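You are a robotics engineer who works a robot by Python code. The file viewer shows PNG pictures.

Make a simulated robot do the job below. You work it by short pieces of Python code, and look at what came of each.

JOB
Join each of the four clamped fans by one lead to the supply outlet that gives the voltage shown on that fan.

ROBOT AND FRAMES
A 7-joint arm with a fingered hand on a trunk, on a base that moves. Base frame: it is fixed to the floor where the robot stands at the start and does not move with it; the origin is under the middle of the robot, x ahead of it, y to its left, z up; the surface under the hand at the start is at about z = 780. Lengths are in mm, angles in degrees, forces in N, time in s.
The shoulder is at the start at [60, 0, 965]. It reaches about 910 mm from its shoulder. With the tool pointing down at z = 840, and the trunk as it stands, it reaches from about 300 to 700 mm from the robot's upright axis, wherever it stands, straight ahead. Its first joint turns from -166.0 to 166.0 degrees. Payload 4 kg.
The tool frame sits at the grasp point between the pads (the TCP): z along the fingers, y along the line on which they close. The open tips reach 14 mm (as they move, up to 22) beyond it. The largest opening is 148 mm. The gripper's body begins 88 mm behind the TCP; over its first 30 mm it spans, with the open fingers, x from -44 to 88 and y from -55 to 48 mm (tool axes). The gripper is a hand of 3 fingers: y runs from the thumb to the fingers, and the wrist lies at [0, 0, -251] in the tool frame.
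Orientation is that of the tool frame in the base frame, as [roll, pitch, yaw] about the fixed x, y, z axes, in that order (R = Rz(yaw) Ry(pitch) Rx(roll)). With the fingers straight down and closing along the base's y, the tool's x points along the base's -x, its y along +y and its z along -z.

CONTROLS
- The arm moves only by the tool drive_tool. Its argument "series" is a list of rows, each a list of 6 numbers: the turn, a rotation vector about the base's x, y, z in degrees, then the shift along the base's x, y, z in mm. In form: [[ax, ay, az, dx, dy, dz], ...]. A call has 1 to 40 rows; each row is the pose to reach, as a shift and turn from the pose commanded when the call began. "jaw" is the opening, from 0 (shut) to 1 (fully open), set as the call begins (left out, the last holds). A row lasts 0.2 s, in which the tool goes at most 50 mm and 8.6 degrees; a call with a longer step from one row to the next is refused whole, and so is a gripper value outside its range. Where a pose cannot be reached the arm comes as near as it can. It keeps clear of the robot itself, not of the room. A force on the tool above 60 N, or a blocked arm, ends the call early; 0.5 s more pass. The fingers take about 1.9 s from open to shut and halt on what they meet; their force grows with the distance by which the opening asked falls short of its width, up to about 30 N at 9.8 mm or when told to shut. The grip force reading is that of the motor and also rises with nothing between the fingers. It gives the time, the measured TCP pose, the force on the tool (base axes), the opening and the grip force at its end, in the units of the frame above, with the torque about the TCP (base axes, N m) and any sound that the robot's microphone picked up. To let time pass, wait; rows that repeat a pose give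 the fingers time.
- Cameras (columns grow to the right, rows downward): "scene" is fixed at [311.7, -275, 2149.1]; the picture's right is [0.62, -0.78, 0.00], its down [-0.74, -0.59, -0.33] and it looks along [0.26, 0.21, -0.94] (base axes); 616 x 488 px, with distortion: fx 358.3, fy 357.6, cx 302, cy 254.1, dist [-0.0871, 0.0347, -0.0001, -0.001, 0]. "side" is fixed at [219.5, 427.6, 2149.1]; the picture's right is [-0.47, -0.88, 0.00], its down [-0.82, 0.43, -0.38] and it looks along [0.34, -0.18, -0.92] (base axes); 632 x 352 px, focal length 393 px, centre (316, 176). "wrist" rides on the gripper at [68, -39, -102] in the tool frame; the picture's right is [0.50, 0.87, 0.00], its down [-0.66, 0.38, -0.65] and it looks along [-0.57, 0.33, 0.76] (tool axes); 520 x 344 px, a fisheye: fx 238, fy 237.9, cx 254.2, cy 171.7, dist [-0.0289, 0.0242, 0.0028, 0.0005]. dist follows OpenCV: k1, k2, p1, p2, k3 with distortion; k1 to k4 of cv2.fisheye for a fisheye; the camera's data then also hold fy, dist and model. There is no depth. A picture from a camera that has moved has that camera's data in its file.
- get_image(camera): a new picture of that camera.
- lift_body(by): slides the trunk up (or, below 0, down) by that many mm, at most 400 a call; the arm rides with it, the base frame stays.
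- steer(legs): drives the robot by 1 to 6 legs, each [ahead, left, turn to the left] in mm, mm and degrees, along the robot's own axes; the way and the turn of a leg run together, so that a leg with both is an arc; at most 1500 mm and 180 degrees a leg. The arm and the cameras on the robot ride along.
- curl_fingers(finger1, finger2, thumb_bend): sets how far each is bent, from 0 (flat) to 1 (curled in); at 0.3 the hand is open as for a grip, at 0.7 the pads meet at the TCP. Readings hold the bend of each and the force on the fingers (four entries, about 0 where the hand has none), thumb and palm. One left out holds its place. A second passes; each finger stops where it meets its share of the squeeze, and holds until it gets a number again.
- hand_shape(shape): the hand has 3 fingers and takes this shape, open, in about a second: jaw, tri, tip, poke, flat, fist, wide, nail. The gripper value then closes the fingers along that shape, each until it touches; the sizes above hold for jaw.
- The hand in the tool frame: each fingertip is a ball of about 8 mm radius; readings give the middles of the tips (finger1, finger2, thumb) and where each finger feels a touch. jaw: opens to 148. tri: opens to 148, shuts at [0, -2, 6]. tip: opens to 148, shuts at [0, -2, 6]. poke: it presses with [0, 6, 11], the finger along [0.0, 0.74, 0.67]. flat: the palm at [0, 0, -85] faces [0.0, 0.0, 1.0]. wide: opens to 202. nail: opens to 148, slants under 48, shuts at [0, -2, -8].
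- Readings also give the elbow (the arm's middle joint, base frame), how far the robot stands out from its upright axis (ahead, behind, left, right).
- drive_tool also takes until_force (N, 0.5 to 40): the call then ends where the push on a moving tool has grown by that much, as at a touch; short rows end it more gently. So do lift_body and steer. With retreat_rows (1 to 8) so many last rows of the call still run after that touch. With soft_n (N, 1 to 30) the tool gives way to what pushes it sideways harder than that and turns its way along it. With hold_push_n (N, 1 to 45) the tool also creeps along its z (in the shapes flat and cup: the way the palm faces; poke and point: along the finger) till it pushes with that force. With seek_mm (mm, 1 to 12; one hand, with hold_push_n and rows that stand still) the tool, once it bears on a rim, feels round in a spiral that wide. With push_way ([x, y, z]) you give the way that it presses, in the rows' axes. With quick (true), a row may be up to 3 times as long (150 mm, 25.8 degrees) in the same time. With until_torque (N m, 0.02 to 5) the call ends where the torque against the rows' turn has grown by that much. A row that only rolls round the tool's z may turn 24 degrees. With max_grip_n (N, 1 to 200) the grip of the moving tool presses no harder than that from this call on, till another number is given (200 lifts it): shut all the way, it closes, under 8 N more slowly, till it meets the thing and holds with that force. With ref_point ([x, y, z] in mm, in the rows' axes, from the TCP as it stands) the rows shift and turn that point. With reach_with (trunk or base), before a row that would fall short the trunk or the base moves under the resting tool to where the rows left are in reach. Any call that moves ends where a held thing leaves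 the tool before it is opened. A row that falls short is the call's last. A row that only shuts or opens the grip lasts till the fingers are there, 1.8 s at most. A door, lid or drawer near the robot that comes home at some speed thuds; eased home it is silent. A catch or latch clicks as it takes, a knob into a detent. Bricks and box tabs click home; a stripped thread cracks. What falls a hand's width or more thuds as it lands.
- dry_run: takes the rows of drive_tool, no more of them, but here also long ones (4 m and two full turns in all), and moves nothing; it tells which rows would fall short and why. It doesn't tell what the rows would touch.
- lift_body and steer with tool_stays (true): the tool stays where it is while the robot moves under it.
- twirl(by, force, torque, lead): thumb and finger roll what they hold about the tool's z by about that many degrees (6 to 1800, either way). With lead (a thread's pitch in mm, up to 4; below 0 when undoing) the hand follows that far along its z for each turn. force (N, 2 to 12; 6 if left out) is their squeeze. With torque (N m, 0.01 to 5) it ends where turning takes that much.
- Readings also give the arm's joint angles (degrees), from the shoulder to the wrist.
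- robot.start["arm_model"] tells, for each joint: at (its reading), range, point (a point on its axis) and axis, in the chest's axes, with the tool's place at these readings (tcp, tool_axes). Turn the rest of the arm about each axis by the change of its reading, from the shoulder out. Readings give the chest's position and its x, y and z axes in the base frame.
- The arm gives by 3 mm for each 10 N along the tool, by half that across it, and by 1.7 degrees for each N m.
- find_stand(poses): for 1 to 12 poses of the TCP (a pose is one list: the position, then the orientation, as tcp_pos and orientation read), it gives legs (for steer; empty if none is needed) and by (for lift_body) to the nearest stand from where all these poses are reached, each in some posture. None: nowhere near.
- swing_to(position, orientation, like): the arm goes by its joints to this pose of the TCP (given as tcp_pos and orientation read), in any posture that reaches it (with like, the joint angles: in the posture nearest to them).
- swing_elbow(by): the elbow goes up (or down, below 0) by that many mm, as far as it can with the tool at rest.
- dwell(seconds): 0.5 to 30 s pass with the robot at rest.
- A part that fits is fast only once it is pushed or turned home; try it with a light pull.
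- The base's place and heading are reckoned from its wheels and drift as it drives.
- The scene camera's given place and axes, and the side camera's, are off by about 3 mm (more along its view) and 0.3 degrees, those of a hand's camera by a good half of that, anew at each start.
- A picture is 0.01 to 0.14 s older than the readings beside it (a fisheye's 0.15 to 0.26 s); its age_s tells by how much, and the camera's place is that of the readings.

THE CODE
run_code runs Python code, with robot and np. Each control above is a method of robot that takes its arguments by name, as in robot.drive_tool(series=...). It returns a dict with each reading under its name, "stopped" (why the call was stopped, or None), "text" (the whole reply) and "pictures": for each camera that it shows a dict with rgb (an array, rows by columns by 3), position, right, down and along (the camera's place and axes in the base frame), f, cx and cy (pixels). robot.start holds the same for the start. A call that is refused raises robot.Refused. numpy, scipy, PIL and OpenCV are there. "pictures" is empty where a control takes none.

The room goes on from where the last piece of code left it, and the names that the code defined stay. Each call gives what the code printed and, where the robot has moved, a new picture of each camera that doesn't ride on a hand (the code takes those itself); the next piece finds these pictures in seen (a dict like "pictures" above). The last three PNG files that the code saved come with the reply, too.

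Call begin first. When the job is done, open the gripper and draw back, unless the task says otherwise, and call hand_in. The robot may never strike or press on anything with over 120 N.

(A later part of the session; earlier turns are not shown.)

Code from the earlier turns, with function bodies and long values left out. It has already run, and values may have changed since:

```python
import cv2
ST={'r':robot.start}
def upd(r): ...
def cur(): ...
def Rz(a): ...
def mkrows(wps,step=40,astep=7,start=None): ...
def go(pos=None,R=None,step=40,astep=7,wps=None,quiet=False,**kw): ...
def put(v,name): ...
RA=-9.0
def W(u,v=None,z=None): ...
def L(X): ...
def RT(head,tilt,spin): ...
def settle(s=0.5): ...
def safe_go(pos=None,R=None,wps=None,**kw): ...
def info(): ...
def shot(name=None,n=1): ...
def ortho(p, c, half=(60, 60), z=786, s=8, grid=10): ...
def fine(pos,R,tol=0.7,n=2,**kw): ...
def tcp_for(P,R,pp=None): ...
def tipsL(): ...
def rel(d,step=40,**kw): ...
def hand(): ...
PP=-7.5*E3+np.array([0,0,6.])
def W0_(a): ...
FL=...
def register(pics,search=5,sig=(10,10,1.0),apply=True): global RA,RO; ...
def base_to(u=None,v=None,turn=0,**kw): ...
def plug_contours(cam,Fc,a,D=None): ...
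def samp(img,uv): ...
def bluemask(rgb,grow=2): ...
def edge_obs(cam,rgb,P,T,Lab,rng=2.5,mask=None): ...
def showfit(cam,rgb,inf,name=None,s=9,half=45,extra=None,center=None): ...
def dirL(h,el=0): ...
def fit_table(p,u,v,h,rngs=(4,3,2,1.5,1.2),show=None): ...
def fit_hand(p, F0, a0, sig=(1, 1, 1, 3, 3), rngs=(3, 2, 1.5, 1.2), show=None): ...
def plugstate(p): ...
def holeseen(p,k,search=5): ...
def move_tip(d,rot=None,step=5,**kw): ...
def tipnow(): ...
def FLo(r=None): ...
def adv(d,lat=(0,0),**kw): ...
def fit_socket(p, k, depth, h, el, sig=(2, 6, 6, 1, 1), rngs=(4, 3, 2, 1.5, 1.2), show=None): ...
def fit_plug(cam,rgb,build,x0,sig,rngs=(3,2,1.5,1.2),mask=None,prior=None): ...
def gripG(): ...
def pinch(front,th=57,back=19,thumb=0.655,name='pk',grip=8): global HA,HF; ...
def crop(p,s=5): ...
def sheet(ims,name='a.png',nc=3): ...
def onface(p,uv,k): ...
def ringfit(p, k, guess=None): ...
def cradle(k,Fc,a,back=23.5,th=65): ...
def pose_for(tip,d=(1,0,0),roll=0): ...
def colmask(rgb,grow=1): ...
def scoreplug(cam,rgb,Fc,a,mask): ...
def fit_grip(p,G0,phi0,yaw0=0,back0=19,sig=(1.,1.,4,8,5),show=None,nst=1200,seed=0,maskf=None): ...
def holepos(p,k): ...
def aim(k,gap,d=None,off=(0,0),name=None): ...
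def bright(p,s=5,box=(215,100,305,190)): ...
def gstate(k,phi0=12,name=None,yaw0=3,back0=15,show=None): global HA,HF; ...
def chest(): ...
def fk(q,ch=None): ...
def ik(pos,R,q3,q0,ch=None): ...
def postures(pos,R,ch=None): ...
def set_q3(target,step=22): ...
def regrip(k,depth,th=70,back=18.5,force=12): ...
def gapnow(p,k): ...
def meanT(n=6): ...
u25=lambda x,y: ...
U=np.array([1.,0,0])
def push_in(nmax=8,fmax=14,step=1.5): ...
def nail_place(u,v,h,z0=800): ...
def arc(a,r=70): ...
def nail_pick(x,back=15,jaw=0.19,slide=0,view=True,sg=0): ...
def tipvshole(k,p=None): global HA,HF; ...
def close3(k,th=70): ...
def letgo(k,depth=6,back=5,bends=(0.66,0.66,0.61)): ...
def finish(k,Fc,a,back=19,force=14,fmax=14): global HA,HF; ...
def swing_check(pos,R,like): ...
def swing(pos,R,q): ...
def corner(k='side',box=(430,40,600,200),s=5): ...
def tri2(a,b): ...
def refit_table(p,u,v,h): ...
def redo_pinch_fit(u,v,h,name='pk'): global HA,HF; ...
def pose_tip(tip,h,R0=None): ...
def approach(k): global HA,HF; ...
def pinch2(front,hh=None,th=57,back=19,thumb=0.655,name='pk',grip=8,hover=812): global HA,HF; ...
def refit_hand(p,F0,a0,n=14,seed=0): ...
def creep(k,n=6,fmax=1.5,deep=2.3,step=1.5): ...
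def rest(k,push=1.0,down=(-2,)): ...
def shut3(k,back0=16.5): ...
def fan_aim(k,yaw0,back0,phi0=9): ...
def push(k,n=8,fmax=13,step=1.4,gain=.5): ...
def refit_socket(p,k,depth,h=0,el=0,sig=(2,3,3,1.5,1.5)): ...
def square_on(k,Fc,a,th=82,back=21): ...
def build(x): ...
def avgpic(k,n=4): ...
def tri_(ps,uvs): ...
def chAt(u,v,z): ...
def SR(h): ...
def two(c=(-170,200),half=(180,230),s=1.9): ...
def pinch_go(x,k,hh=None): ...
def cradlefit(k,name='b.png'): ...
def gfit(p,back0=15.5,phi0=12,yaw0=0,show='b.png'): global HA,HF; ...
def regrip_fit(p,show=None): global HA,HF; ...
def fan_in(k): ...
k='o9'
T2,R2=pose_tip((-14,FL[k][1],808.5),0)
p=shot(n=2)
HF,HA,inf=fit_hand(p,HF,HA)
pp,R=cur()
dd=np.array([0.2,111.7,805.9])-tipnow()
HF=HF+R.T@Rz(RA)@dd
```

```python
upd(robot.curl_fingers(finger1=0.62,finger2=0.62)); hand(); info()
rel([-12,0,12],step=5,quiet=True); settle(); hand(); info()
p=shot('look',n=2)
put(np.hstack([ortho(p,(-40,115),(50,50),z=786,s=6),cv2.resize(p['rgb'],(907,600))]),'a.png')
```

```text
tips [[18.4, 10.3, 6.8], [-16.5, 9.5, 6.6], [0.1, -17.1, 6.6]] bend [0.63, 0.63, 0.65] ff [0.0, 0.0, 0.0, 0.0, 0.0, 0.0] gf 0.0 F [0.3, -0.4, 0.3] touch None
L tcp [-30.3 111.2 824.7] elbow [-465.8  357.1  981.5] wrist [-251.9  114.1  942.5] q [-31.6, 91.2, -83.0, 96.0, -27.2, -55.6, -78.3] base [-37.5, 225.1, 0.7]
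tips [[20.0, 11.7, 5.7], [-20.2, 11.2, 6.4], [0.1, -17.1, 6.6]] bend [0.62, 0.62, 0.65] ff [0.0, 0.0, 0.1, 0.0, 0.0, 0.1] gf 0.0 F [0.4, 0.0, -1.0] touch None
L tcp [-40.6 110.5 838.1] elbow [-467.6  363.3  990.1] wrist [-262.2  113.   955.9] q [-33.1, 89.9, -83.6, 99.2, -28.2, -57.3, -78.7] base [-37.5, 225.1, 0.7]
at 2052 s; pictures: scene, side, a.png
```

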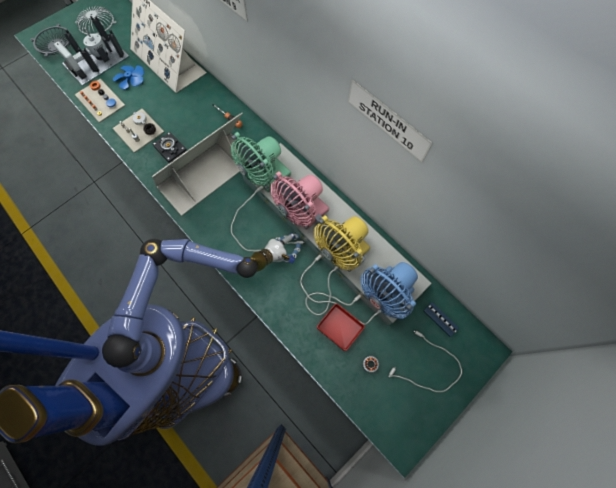

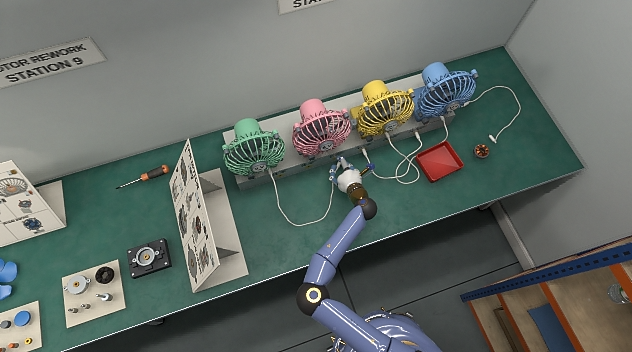

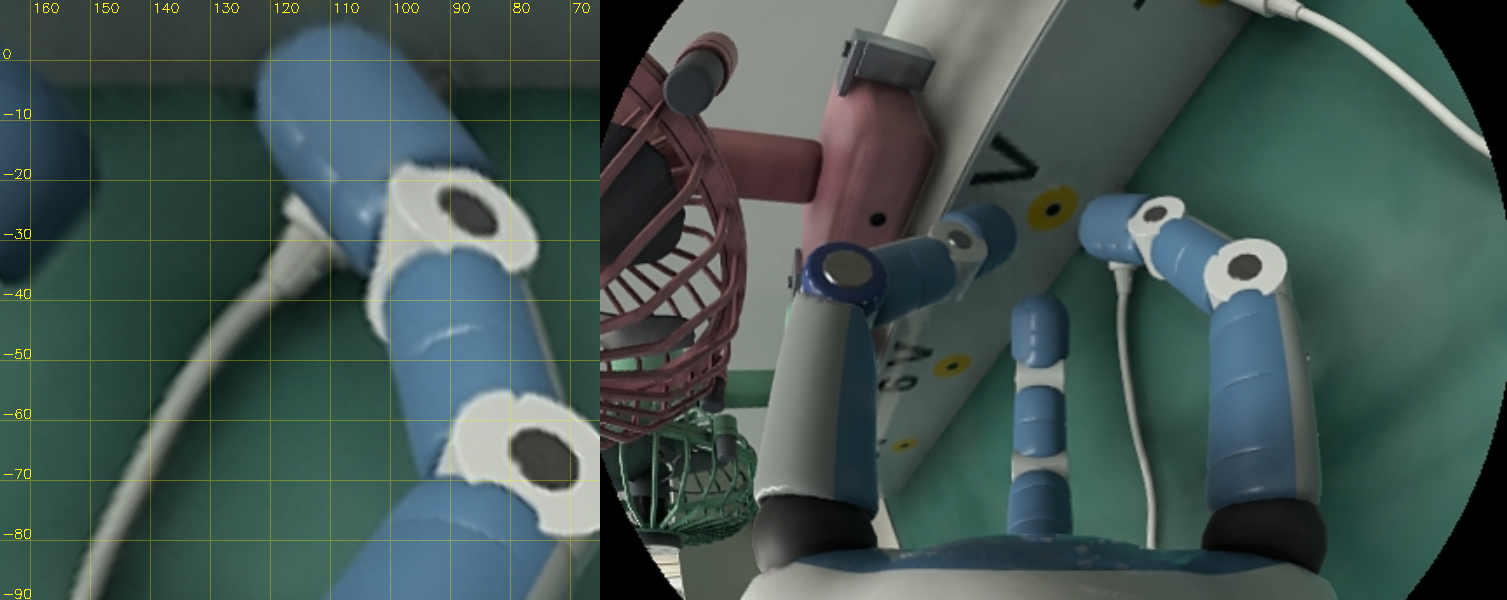

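```python
rel([-25,0,-5],step=8,quiet=True); settle(); info()
p=shot('look',n=2)
put(np.hstack([ortho(p,(-40,115),(50,50),z=786,s=6),cv2.resize(p['rgb'],(907,600))]),'a.png')
```

```text
L tcp [-66.1 109.8 830.4] elbow [-476.9  373.5  987.4] wrist [-287.9  112.6  947.8] q [-35.5, 90.3, -82.9, 105.0, -26.2, -60.1, -81.0] base [-37.5, 225.1, 0.7]
at 2053 s; pictures: scene, side, a.png
```

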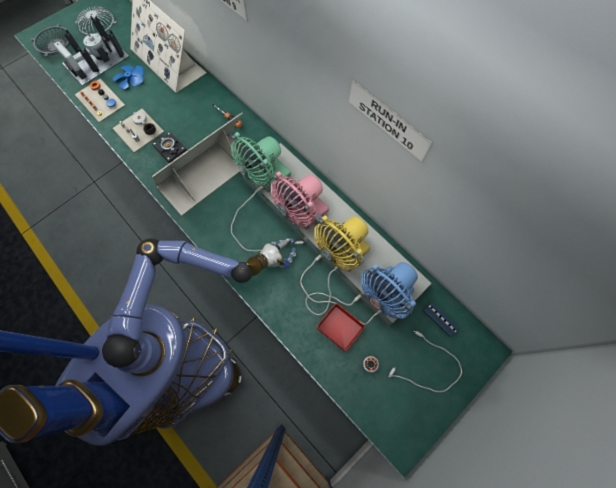

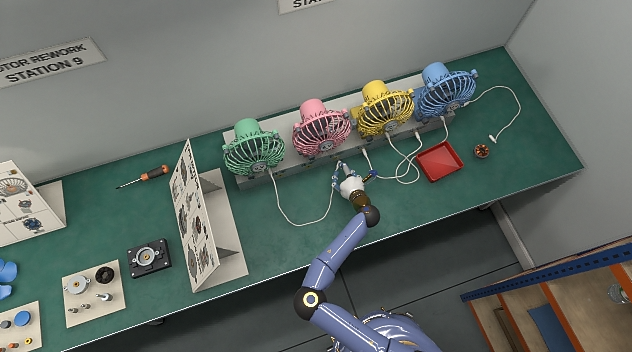

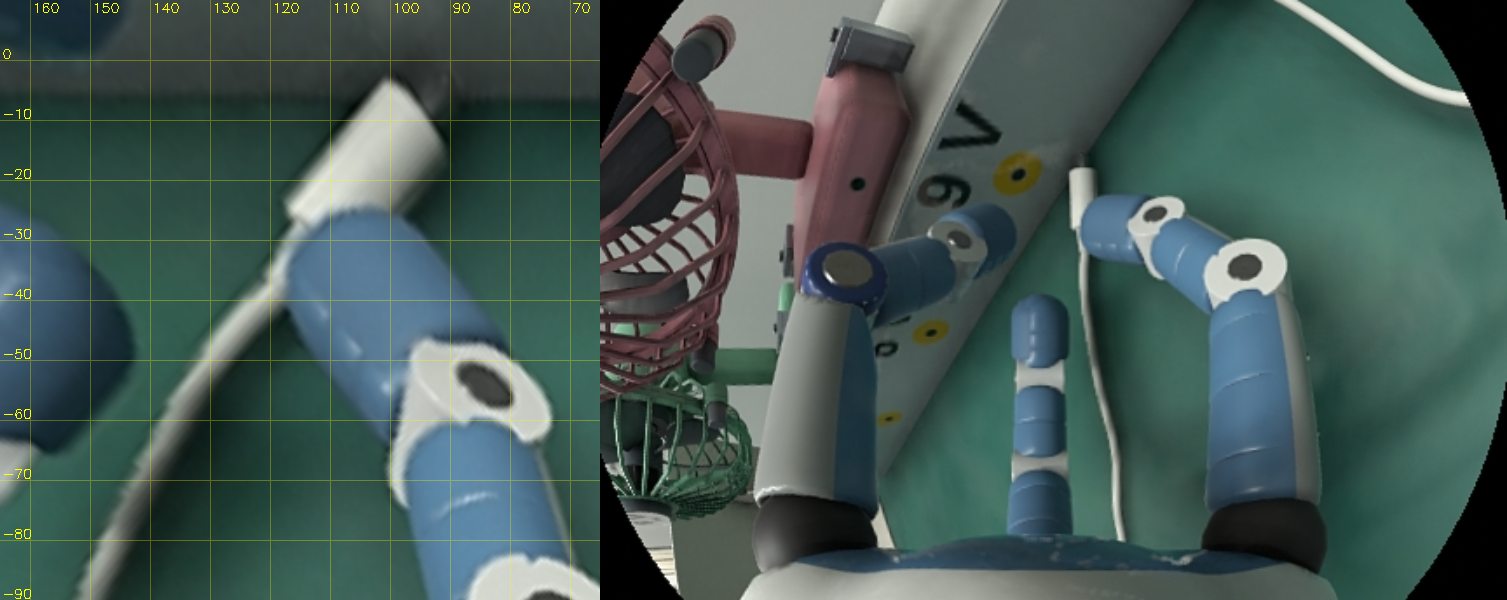

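```python
x,inf=fit_table(p,-9,95.5,-40)
R=RT(-20,57,-90); C=np.array([-55,134,0.])
upd(robot.curl_fingers(finger1=0.635,finger2=0.635,thumb_bend=0.655))
safe_go(tcp_for(W(C+[0,0,812]),R),R,step=10,astep=4,quiet=True)
T=tcp_for(W(C+[0,0,796]),R); go(T,R,step=8,quiet=True); fine(T,R); settle(); print(tipsL())
p=shot('look',n=2)
put(np.hstack([ortho(p,(-40,115),(50,50),z=783,s=6),cv2.resize(p['rgb'],(907,600))]),'a.png')
```

```text
table fit: front [-10.4, 96.4, -35.9] 43 0.29
[[-62.6 119.2 791.8]
 [-49.2 152.1 792.2]
 [-42.3 130.6 814.4]]
at 2058 s; pictures: scene, side, a.png
```

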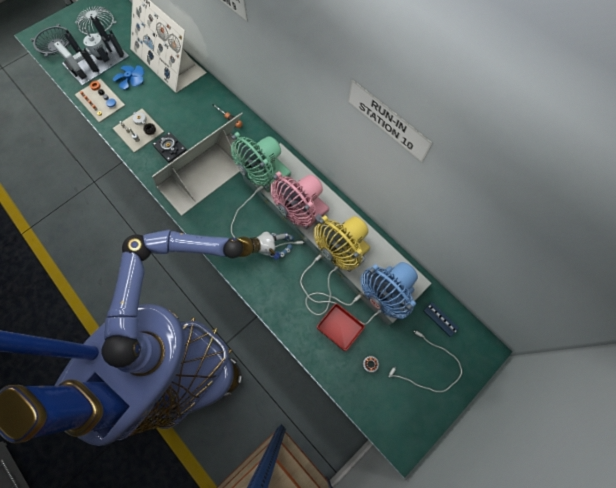

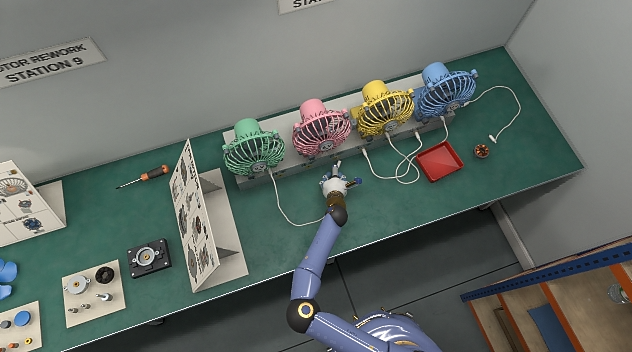

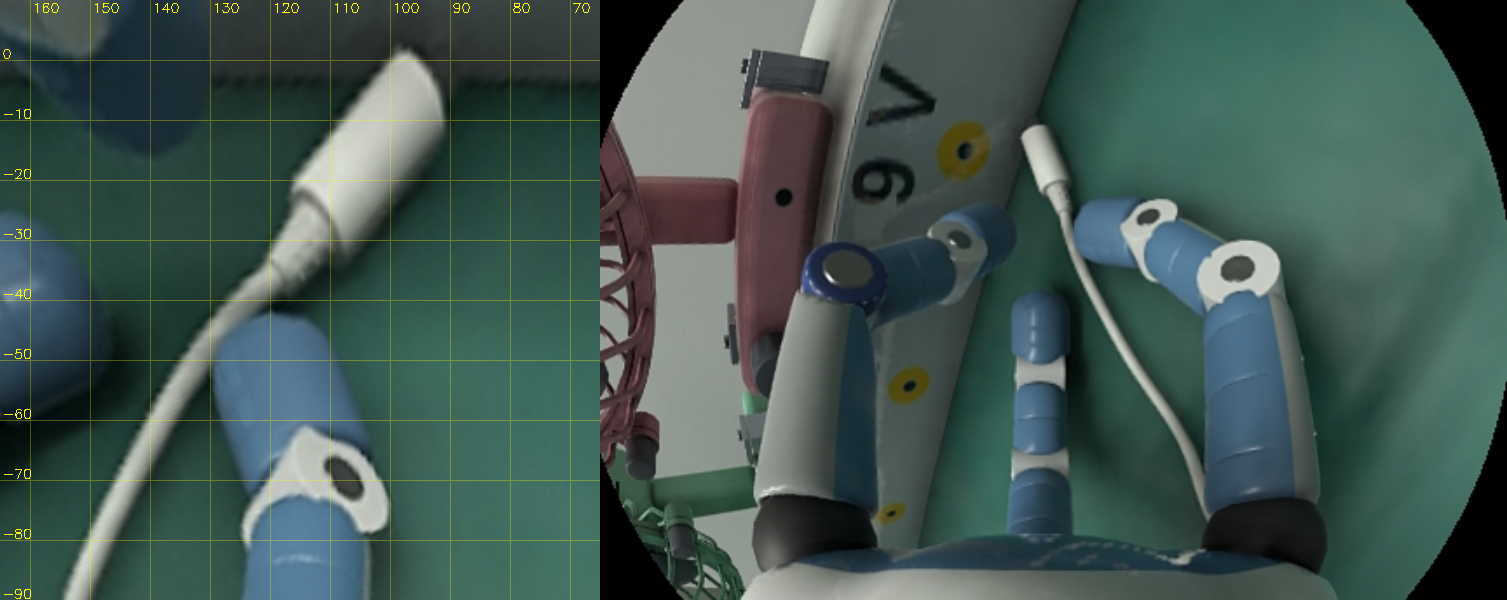

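```python
r=rel([0,0,-10],step=1,until_force=2,quiet=True); hand(); print(tipsL())
for b,dz in [(0.66,-2),(0.68,-2)]:
    upd(robot.curl_fingers(finger1=b,finger2=b)); rel([0,0,dz],quiet=True)
upd(robot.curl_fingers(finger1=0.71,finger2=0.71)); hand(); print(tipsL(),FLo())
r=rel([0,0,-5],step=1,until_force=1.5,quiet=True); hand(); print(tipsL(),FLo())
pp,R0=cur(); c=L(pp+R0@PP); print(c)
R=RT(0,57,-90); go(tcp_for(W(-95,113,c[2]),R),R,step=4,astep=2,quiet=True); settle(); hand(); print(tipsL(),FLo())
p=shot('look',n=2)
put(np.hstack([ortho(p,(-60,115),(50,50),z=786,s=6),cv2.resize(p['rgb'],(907,600))]),'a.png')
```

```text
tips [[18.1, 10.8, 5.5], [-18.2, 10.9, 6.4], [0.1, -17.1, 6.6]] bend [0.63, 0.63, 0.65] ff [2.2, 2.4, 0.0, 0.1, 0.0, 0.0] gf 2.2 F [1.3, 0.0, 5.8] touch [[21.5, 18.4, 10.8], [-21.1, 18.8, 11.0], None]
[[-62.4 119.8 789.3]
 [-49.2 153.6 788.8]
 [-41.1 131.1 812.2]]
tips [[8.0, 2.5, 6.4], [-7.7, 4.2, 5.6], [0.1, -17.1, 6.6]] bend [0.7, 0.7, 0.65] ff [0.1, 0.1, 0.0, 0.0, 0.1, 0.0] gf 0.1 F [0.6, -0.7, 0.2] touch None
[[-54.5 127.3 791.2]
 [-50.5 142.6 790.2]
 [-41.5 131.  807.5]] [-0.2  0.2 -0.1]
tips [[8.0, 2.5, 6.4], [-6.5, 3.5, 4.7], [0.1, -17.1, 6.6]] bend [0.7, 0.71, 0.65] ff [0.3, 1.2, 0.0, 0.0, 0.0, 0.0] gf 1.1 F [-0.5, 0.9, 0.9] touch [[9.3, 9.1, 10.2], [-7.6, 9.2, 10.2], None]
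[[-53.4 126.9 789.2]
 [-50.2 141.1 789.3]
 [-40.5 130.5 805.5]] [-0.6  0.8  0.9]
[-53.5 135.4 785.2]
tips [[8.1, 2.6, 4.9], [-5.8, 3.0, 4.9], [0.1, -17.1, 6.6]] bend [0.7, 0.71, 0.66] ff [0.0, 0.0, 0.0, 0.0, 0.0, 0.1] gf 0.1 F [0.8, 0.3, 0.7] touch None
[[-58.4 126.1 790.2]
 [-54.  139.3 789.9]
 [-44.2 129.6 805.8]] [-0.2  0.1  0.2]
at 2067 s; pictures: scene, side, a.png
```

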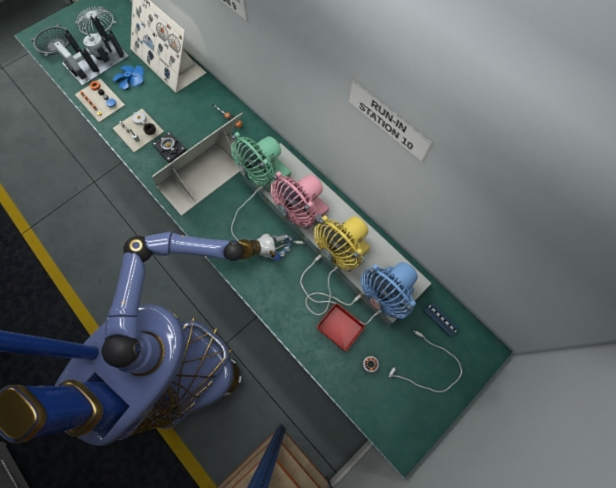

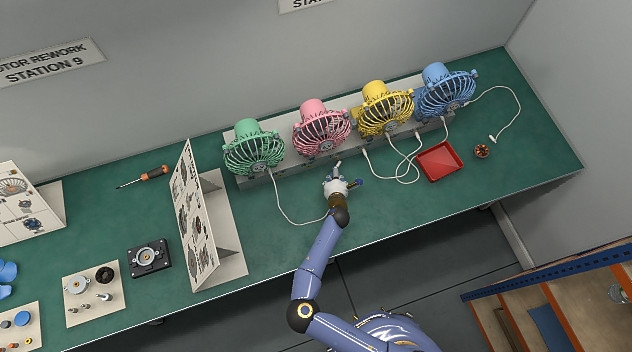

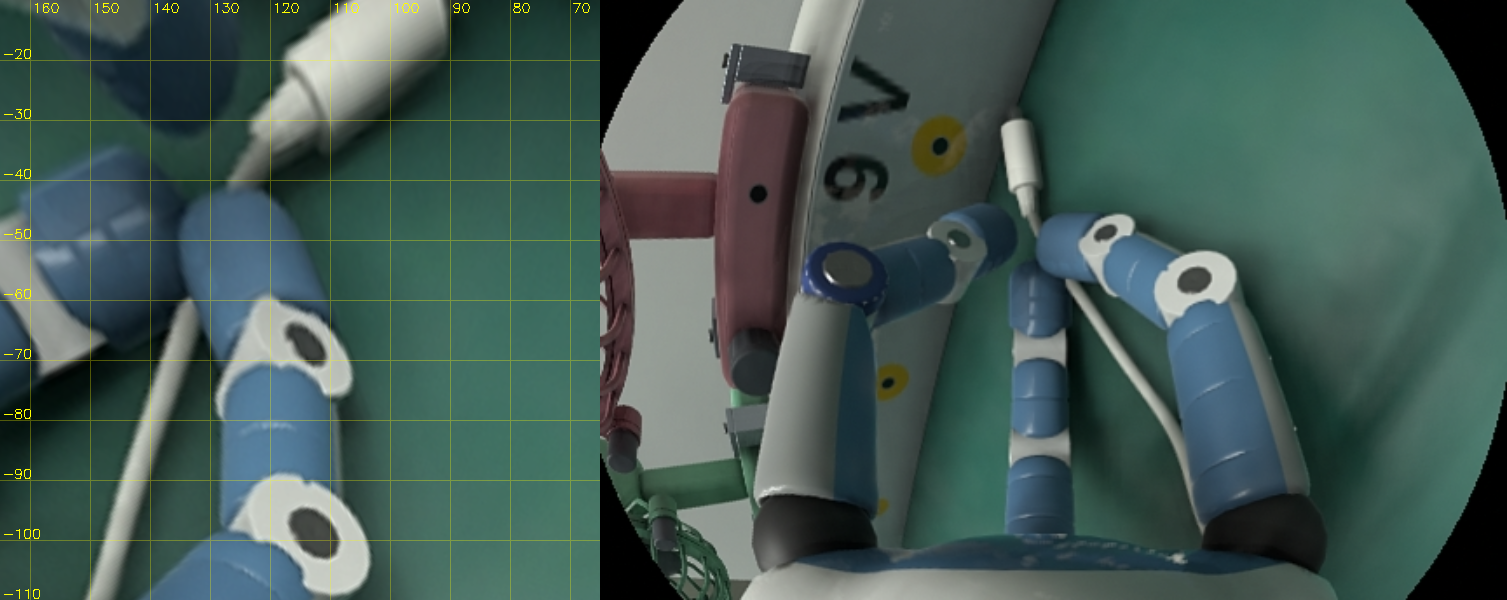

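```python
print(ST['r']['stopped'])
r=rel([0,0,-4],step=1,until_force=2,quiet=True); hand(); print(tipsL(),FLo())
pp,R0=cur(); c=L(pp+R0@PP); print(c)
for i in range(4):
    R=RT(0,57,-90); r=go(tcp_for(W(-95,113,c[2]),R),R,step=4,astep=2,quiet=True); print(r['stopped'],tipsL()[:2].ravel(),FLo())
    if r['stopped'] is None: break
settle(); hand()
p=shot('look',n=2)
put(np.hstack([ortho(p,(-60,115),(50,50),z=786,s=6),cv2.resize(p['rgb'],(907,600))]),'a.png')
```

```text
None
tips [[6.9, 4.0, 6.2], [-5.8, 3.0, 4.9], [0.1, -17.1, 6.6]] bend [0.7, 0.71, 0.66] ff [1.2, 2.0, 0.0, 0.0, 0.0, 0.0] gf 1.7 F [1.0, 0.7, 1.9] touch [[9.0, 8.4, 11.1], [-8.0, 10.7, 10.7], None]
[[-56.6 127.7 786.5]
 [-53.  139.9 788. ]
 [-43.2 130.3 804. ]] [0.9 0.8 1.9]
[-56.3 134.9 783.6]
None [-93.2 106.5 789.7 -93.5 119.1 790.2] [ 1.  -0.2  3.6]
tips [[5.6, 3.7, 5.5], [-7.0, 3.5, 5.0], [0.1, -17.1, 6.6]] bend [0.71, 0.7, 0.66] ff [1.3, 2.3, 0.1, 0.0, 0.0, 0.0] gf 2.0 F [1.3, -0.1, 3.1] touch [[7.4, 10.9, 9.9], [-10.3, 10.9, 9.3], None]
at 2072 s; pictures: scene, side, a.png
```

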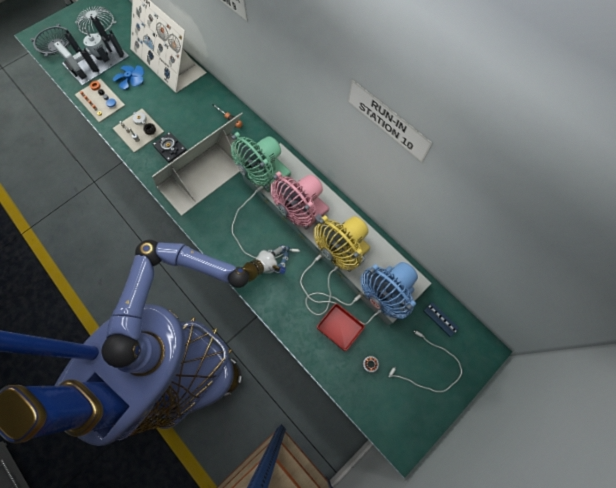

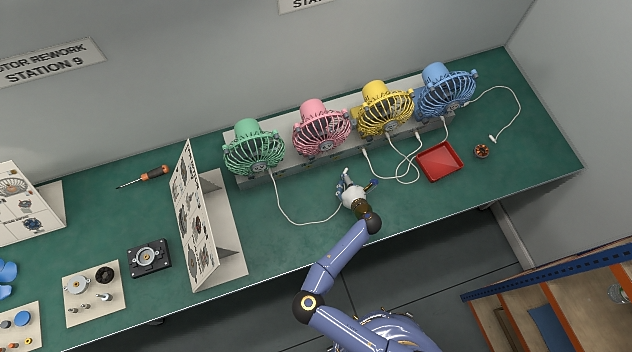

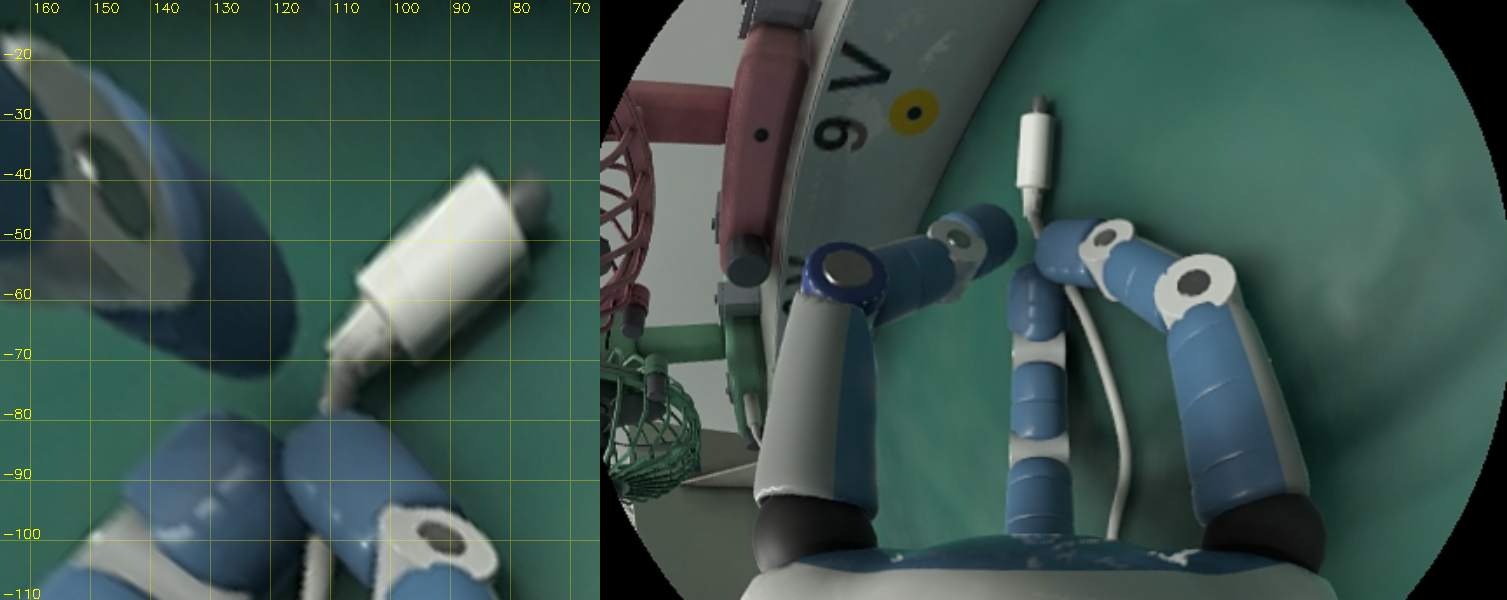

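```python
rel([0,0,6],step=2,quiet=True); upd(robot.curl_fingers(finger1=0.625,finger2=0.625)); rel([0,0,18],step=6,quiet=True); settle()
p=shot('look',n=2); register([p],sig=(10,10,.3))
x,inf=refit_table(p,-44,82,-45)
R=RT(x[2],57,-90); C=np.array([x[0],x[1],0])-19*dirL(x[2])
safe_go(tcp_for(W(C+[0,0,815]),R),R,step=10,astep=4,quiet=True); settle(); info()
p=shot('look',n=2); x,inf=refit_table(p,*x); XD=x
put(np.hstack([ortho(p,(-60,100),(50,50),z=786,s=6),cv2.resize(p['rgb'],(907,600))]),'a.png')
```

```text
reg ['o9', 'jP'] [-0.48, -0.89, 0.02] res med/max 0.06 0.14
refit [-47.6  75.3 -48.7] 28 0.29
L tcp [-62.6  92.5 824.9] elbow [-466.9  287.1 1147.6] wrist [-201.2  251.3  961.2] q [-18.8, 58.2, -30.6, 81.4, -58.7, 29.3, -65.6] base [-37.5, 225.1, 0.7]
refit [-53.9  71.3 -44.6] 25 0.3
at 2080 s; pictures: scene, side, a.png
```

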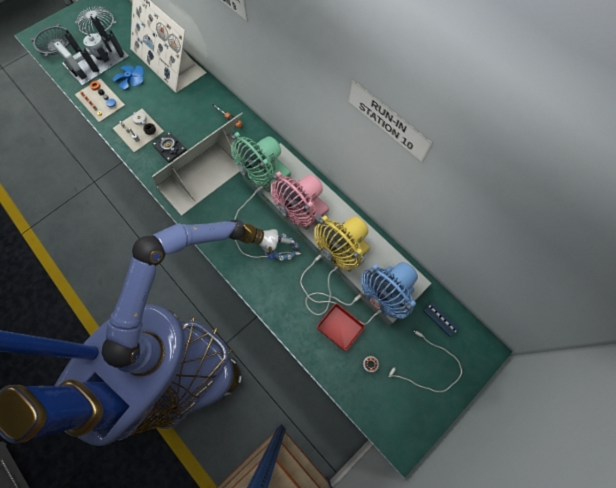

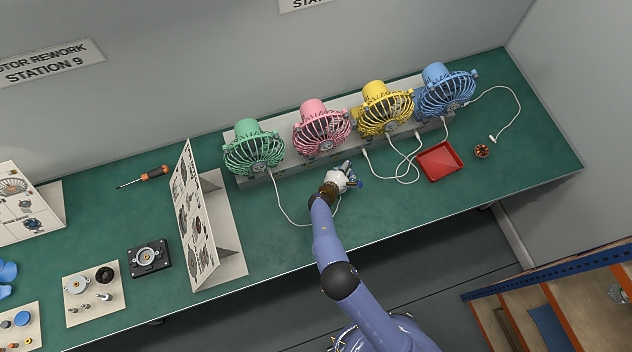

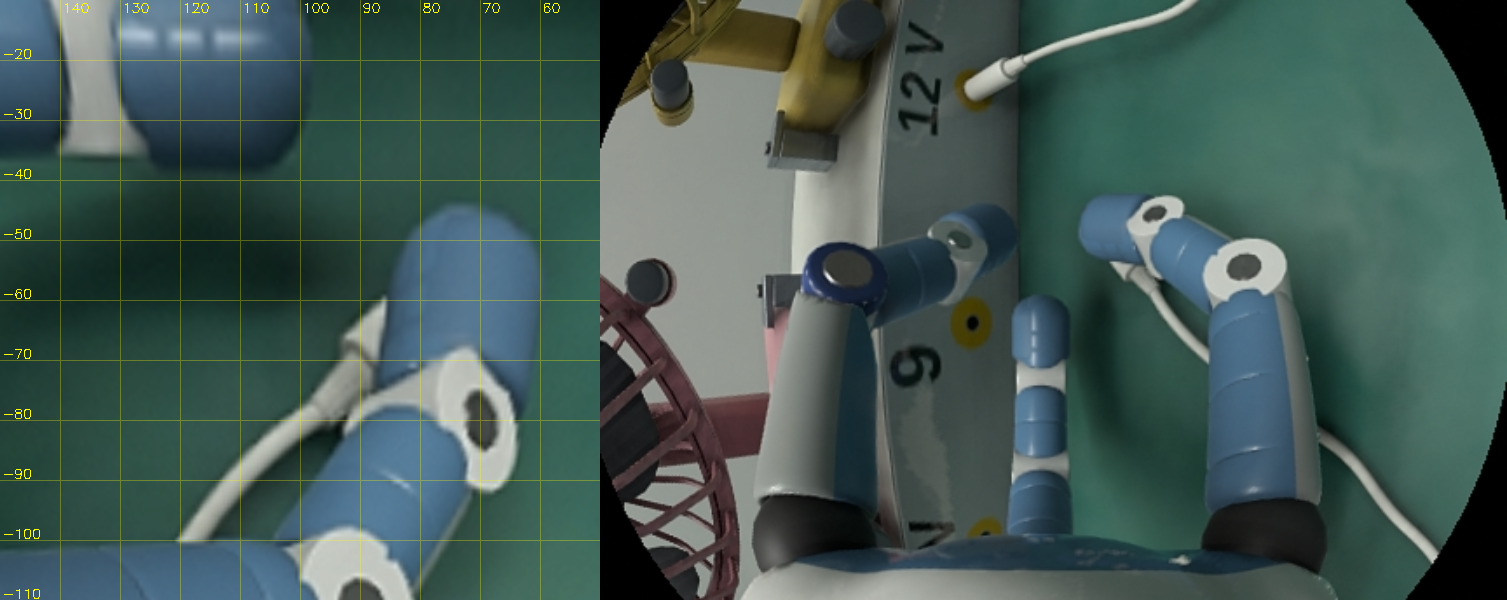

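```python
x=np.array([-50,73,-44.]); R=RT(x[2],57,-90); C=np.array([x[0],x[1],0])-30*dirL(x[2])
safe_go(tcp_for(W(C+[0,0,803]),R),R,step=8,astep=4,quiet=True); settle(); info()
p=shot('look',n=2); x,inf=refit_table(p,*x); XD=x
put(np.hstack([ortho(p,(-60,90),(50,50),z=786,s=6),cv2.resize(p['rgb'],(907,600))]),'a.png'); showfit(p,p['rgb'],inf,'b.png')
```

```text
L tcp [-71.2  92.5 814.4] elbow [-472.   308.8 1142.2] wrist [-222.7  238.9  950.7] q [-23.1, 59.1, -36.8, 87.7, -64.9, 20.3, -57.1] base [-37.5, 225.1, 0.7]
refit [-52.5  69.4 -46.1] 52 0.19
at 2081 s; pictures: scene, side, a.png, b.png
```

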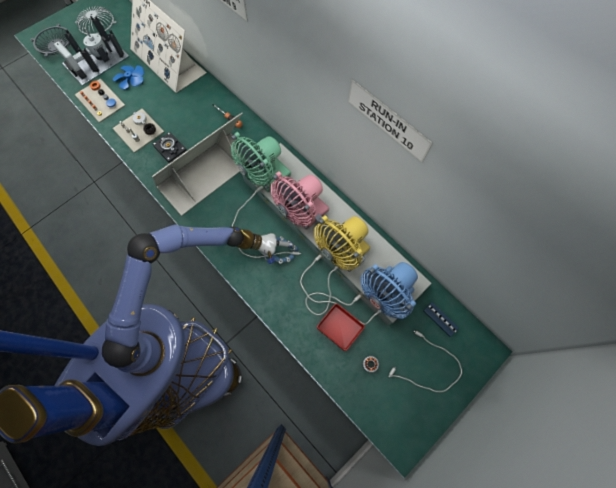

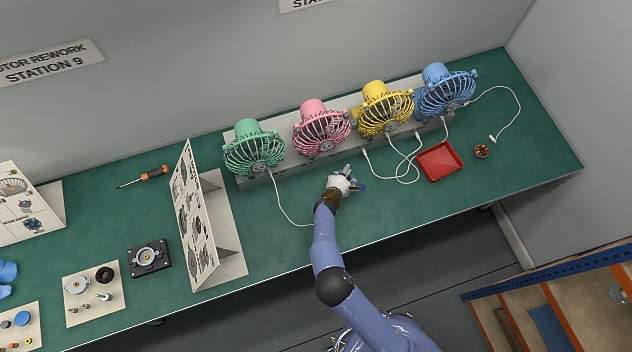

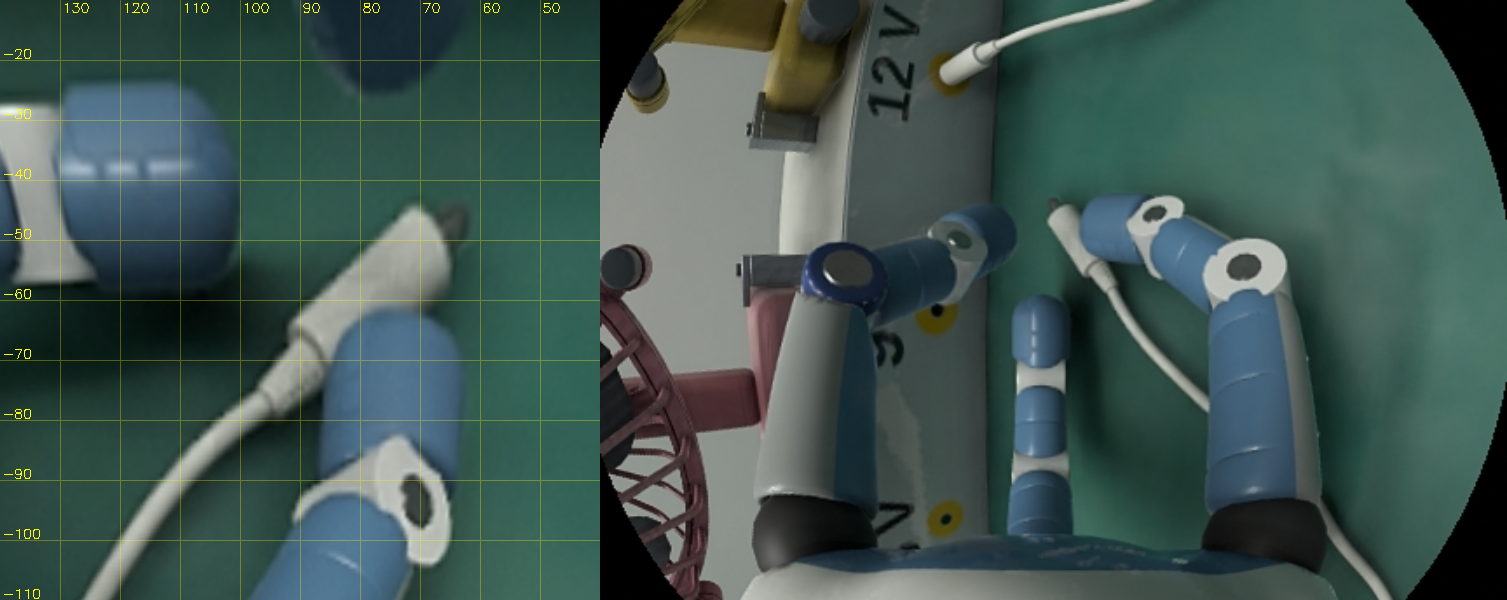

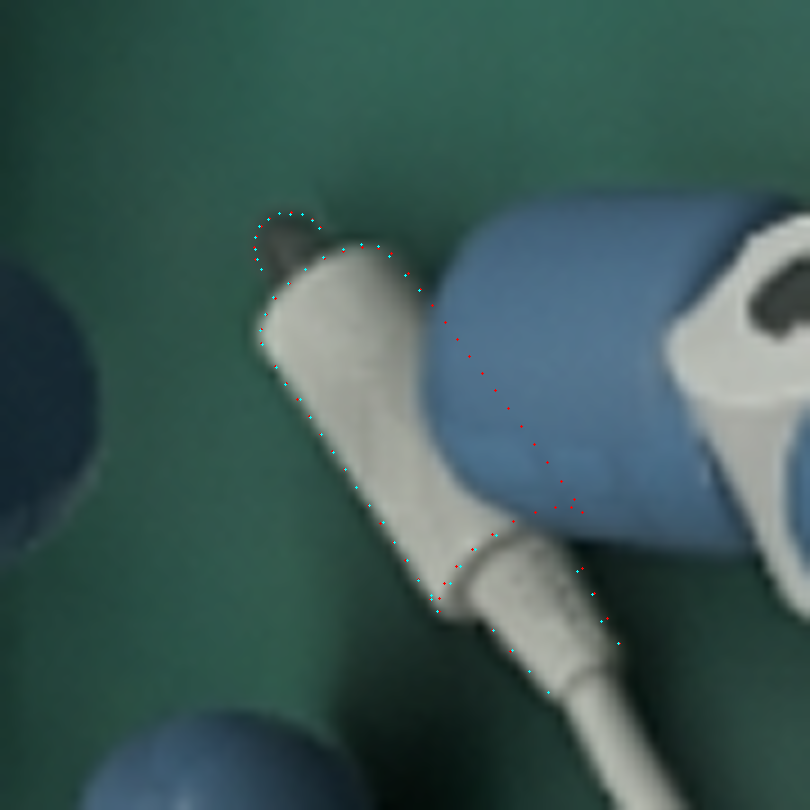

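```python
rel([0,0,15],step=8,quiet=True)
r=upd(robot.swing_elbow(by=-120)); info()
R=RT(0,60,-90); d=robot.dry_run(series=mkrows([(W(-40,110,822),R)],12,5)); print(d['text'])
```

```text
L tcp [-72.   91.5 829.8] elbow [-445.8   14.7 1045.2] wrist [-222.8  237.4  967.6] q [42.4, 80.1, 74.6, 88.0, -135.6, 86.8, -74.1] base [-37.5, 225.1, 0.7]
every row is in reach
fingertips at the last pose, as now bent (base frame): [[704.0, 48.0, 807.0], [709.0, 88.0, 807.0], [720.0, 66.0, 832.0]]
at 2084 s; pictures: scene, side
```

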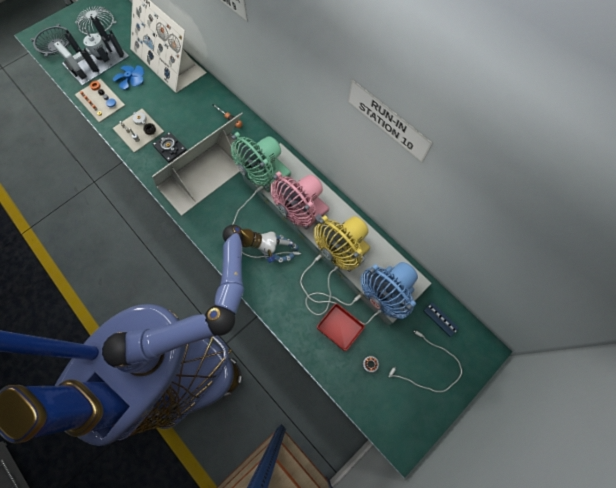

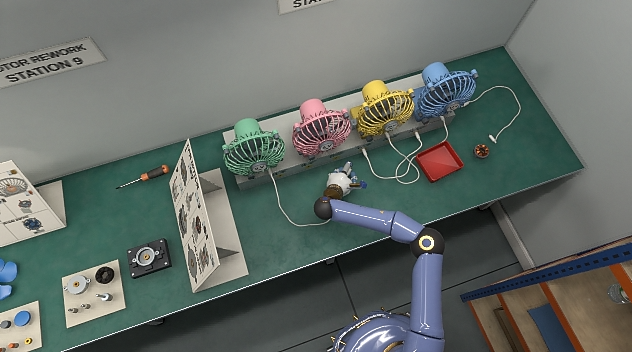

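```python
print([(j['range']) for j in robot.start['arm_model']['joints']] if 'joints' in robot.start['arm_model'] else robot.start['arm_model'])
t0=ST['r']['time'] if 'time' in ST['r'] else None
R=RT(0,60,-90); safe_go(W(-50,108,830),R,step=12,astep=5,quiet=True); settle(); info()
p=shot('reg',n=2); register([p],sig=(10,10,.3)); print(holepos(p,'o9'))
put(cv2.resize(p['rgb'],(907,600)),'a.png')
```

```text
{'at': [-52.57, -17.85, -63.9, 100.85, -15.99, 87.34, -99.47], 'range': [[-164.0, 164.0], [-84.0, 118.0], [-147.0, 147.0], [2.0, 147.0], [-164.0, 164.0], [-115.0, 115.0], [-172.0, 172.0]], 'point': [[60.0, 0.0, -161.7], [60.0, 0.0, 0.2], [41.2, -24.6, 96.3], [32.6, -89.7, 325.5], [134.6, -116.9, 355.7], [351.3, -152.9, 345.5], [351.3, -152.9, 275.5]], 'axis': [[0.0, 0.0, -1.0], [-0.7941, 0.6078, 0.0], [-0.1863, -0.2434, 0.9519], [0.1702, 0.9462, 0.2753], [0.9854, -0.1637, -0.0468], [0.1639, 0.9865, 0.0002], [-0.0002, 0.0002, -1.0]], 'slides': [False, False, False, False, False, False, False], 'tcp': [351.2, -152.8, 94.8], 'tool_axes': [[-1.0, -0.0006, 0.0002], [-0.0006, 1.0, 0.0002], [-0.0002, 0.0002, -1.0]]}
L tcp [-50.8 109.3 827.9] elbow [-516.9  -78.2 1057.4] wrist [-269.1  108.2  951.9] q [62.1, 77.6, 71.9, 100.6, -147.7, 40.7, -93.6] base [-37.5, 225.1, 0.7]
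reg ['o5', 'o6', 'o9', 'jP'] [-0.38, 0.63, -0.14] res med/max 0.29 0.49
[  0.  110.1 808.3]
at 2087 s; pictures: scene, side, a.png
```

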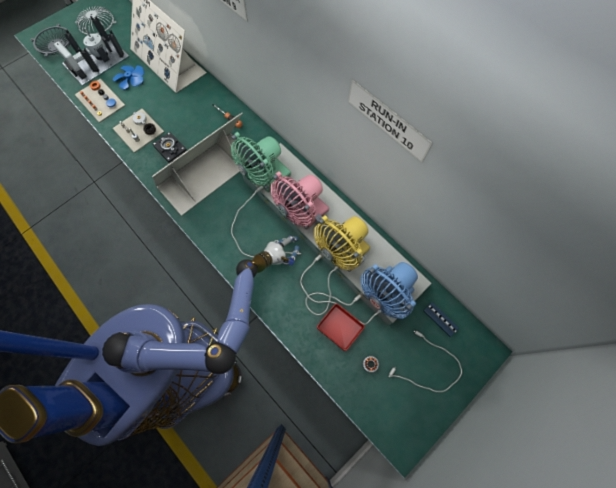

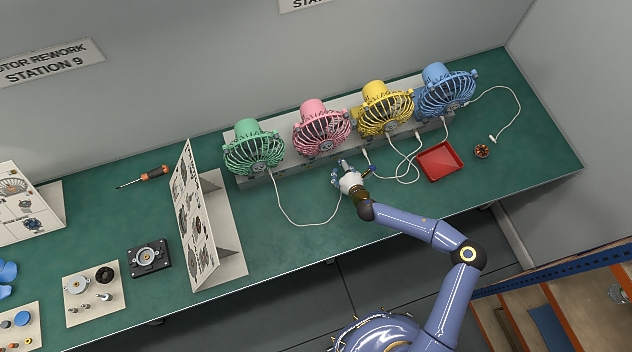

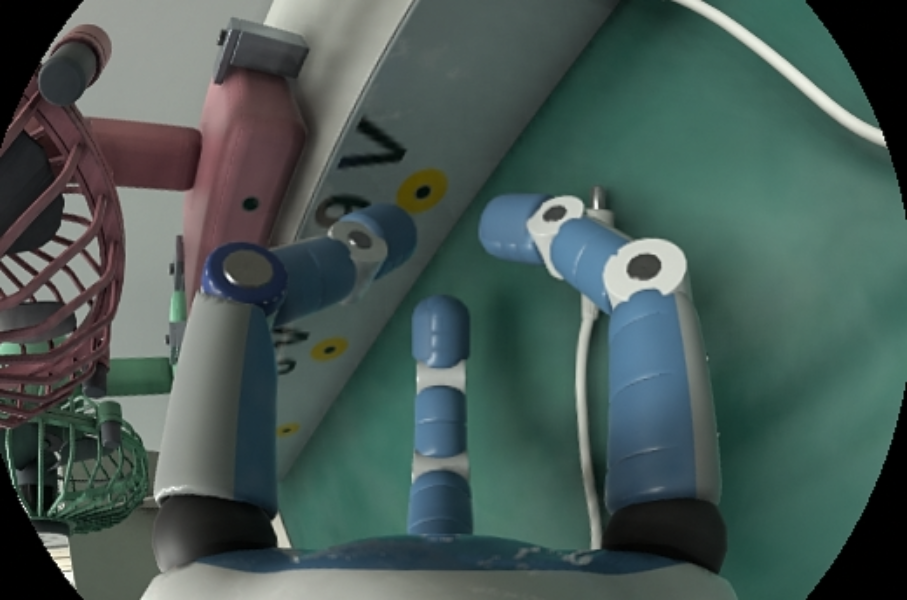

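```python
R=RT(0,74,-90); safe_go(W(-40,109,826),R,step=12,astep=4,quiet=True); settle(); info()
```

```text
DRY: would fall short: row 4 (row 4: joint 5 at its end (1 is at the shoulder); short by 4.0 mm and 5.0 degrees; another posture of the arm reaches the last pose; with reach_with the robot looks for a place from which the rows are in reach)
fingertips at the last pose, as now bent (base frame): [[707.0, 46.0, 814.0], [713.0, 86.0, 813.0], [717.0, 64.0, 841.0]]
Traceback (most recent call last):
  File "code310", line 1, in <module>
    R=RT(0,74,-90); safe_go(W(-40,109,826),R,step=12,astep=4,quiet=True); settle(); info()
                    ~~~~~~~^^^^^^^^^^^^^^^^^^^^^^^^^^^^^^^^^^^^^^^^^^^^^
  File "code12", line 7, in safe_go
    print('DRY:',d['text']); raise RuntimeError('not reachable')
                             ^^^^^^^^^^^^^^^^^^^^^^^^^^^^^^^^^^^
RuntimeError: not reachable
at 2087 s; pictures: scene, side
```

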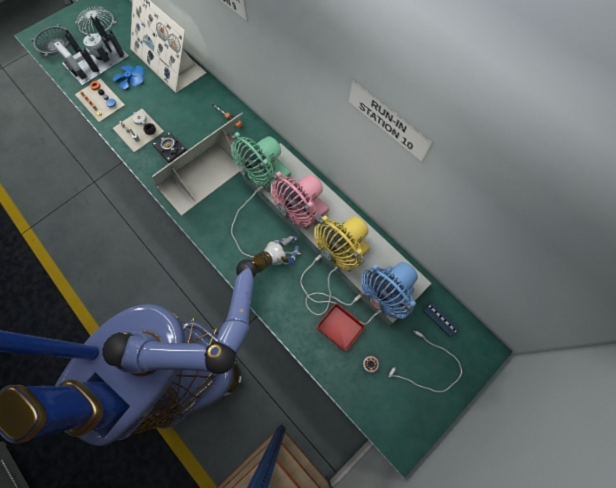

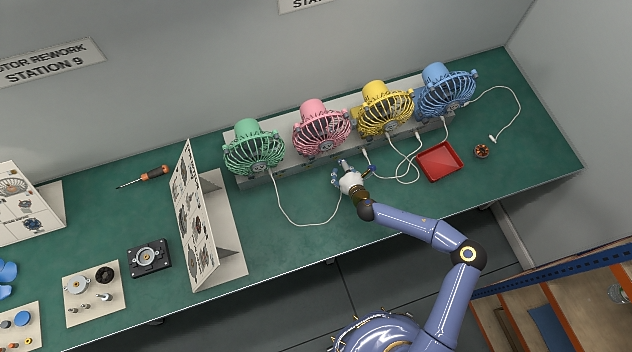

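```python
q0=np.array(ST['r']['joint angles'])
for P,th in [((-200,110,950),50),((-250,110,980),40),((-230,130,950),30)]:
    R=RT(0,th,-90)
    qa,e1=ik(W(*P),R,65,q0); qb,e2=ik(W(*P),R,-75,[-30,92,-83,95,-28,-58,-80])
    print(P,np.round(qa),round(e1,1),np.round(qb),round(e2,1))
    for s in np.linspace(0,1,6):
        p_,R_,pts=fk(qa+(qb-qa)*s); print('   ',np.round(L(p_)),np.round(L(pts[3])))
```

```text
(-200, 110, 950) [  74.   22.   65.  125. -117.   13.  -79.] 0.0 [-44.  30. -75. 125. -72. -34. -99.] 0.0
    [-200.  110.  950.] [-650.   49. 1300.]
    [-225.  122.  860.] [-604.   73. 1290.]
    [-247.  120.  809.] [-571.  116. 1283.]
    [-250.  108.  803.] [-558.  171. 1279.]
    [-230.   99.  850.] [-571.  230. 1279.]
    [-200.  110.  950.] [-609.  283. 1282.]
(-250, 110, 980) [  81.    4.   65.  123. -175.  -15.  -13.] 0.0 [ -53.    7.  -75.  123. -138.  -20.  -46.] 0.0
    [-250.  110.  980.] [-696.  134. 1328.]
    [-253.  110.  962.] [-684.  138. 1326.]
    [-255.  110.  949.] [-674.  148. 1325.]
    [-255.  109.  947.] [-671.  162. 1325.]
    [-253.  109.  957.] [-674.  177. 1325.]
    [-250.  110.  980.] [-686.  190. 1327.]
(-230, 130, 950) [  69.   21.   65.  113.  -37.   31. -154.] 0.0 [ -46.   27.  -75.  113. -125.  -39.  -49.] 0.0
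    [-230.  130.  950.] [-644.   64. 1303.]
    [-185.  104.  914.] [-604.   89. 1295.]
    [-159.  103.  894.] [-577.  130. 1288.]
    [-157.  117.  892.] [-569.  180. 1285.]
    [-181.  130.  909.] [-583.  232. 1285.]
    [-230.  130.  950.] [-619.  277. 1289.]
at 2087 s; pictures: none, as the robot has not moved
```

```python
safe_go(wps=[(W(-130,110,860),RT(0,55,-90)),(W(-230,110,1000),RT(-15,45,-90))],step=25,astep=4,quiet=True); settle(); info()
q0=np.array(ST['r']['joint angles'])
for P,h,th,q3 in [((-200,110,980),0,60,-83),((-200,110,960),0,62,-95),((-180,110,960),0,62,-90)]:
    R=RT(h,th,-90); qb,e2=ik(W(*P),R,q3,[-30,92,-83,95,-28,-58,-80]); print(P,np.round(qb),round(e2,1))
    for s in np.linspace(0,1,6):
        p_,R_,pts=fk(q0+(qb-q0)*s); print('   ',np.round(L(p_)),np.round(L(pts[3])))
```

```text
L tcp [-227.3  108.6  999.1] elbow [-639.1  -53.5 1237.3] wrist [-398.6  155.1 1176.6] q [83.2, 45.3, 99.9, 121.2, -92.5, 58.6, -100.4] base [-37.5, 225.1, 0.7]
(-200, 110, 980) [ -50.   34.  -83.  130.  -54.  -43. -111.] 0.0
    [-228.  109. 1000.] [-642.  -53. 1237.]
    [-264.  182.  806.] [-553.    7. 1231.]
    [-318.  176.  701.] [-507.   92. 1229.]
    [-315.  127.  696.] [-504.  182. 1236.]
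    [-253.   95.  792.] [-542.  259. 1252.]
    [-200.  110.  980.] [-612.  310. 1272.]
(-200, 110, 960) [-49.  67. -95. 132. -46. -69. -93.] 0.0
    [-228.  109. 1000.] [-642.  -53. 1237.]
    [-285.  205.  762.] [-537.  -13. 1201.]
    [-393.  205.  614.] [-464.   70. 1167.]
    [-420.  107.  578.] [-437.  180. 1143.]
    [-316.   23.  691.] [-464.  299. 1133.]
    [-200.  110.  960.] [-548.  405. 1131.]
(-180, 110, 960) [-47.  60. -90. 128. -47. -62. -97.] 0.0
    [-228.  109. 1000.] [-642.  -53. 1237.]
    [-275.  198.  775.] [-541.  -11. 1207.]
    [-363.  198.  633.] [-473.   71. 1180.]
    [-379.  114.  598.] [-448.  176. 1164.]
    [-284.   43.  704.] [-473.  288. 1159.]
    [-180.  110.  960.] [-550.  387. 1163.]
at 2090 s; pictures: scene, side
```

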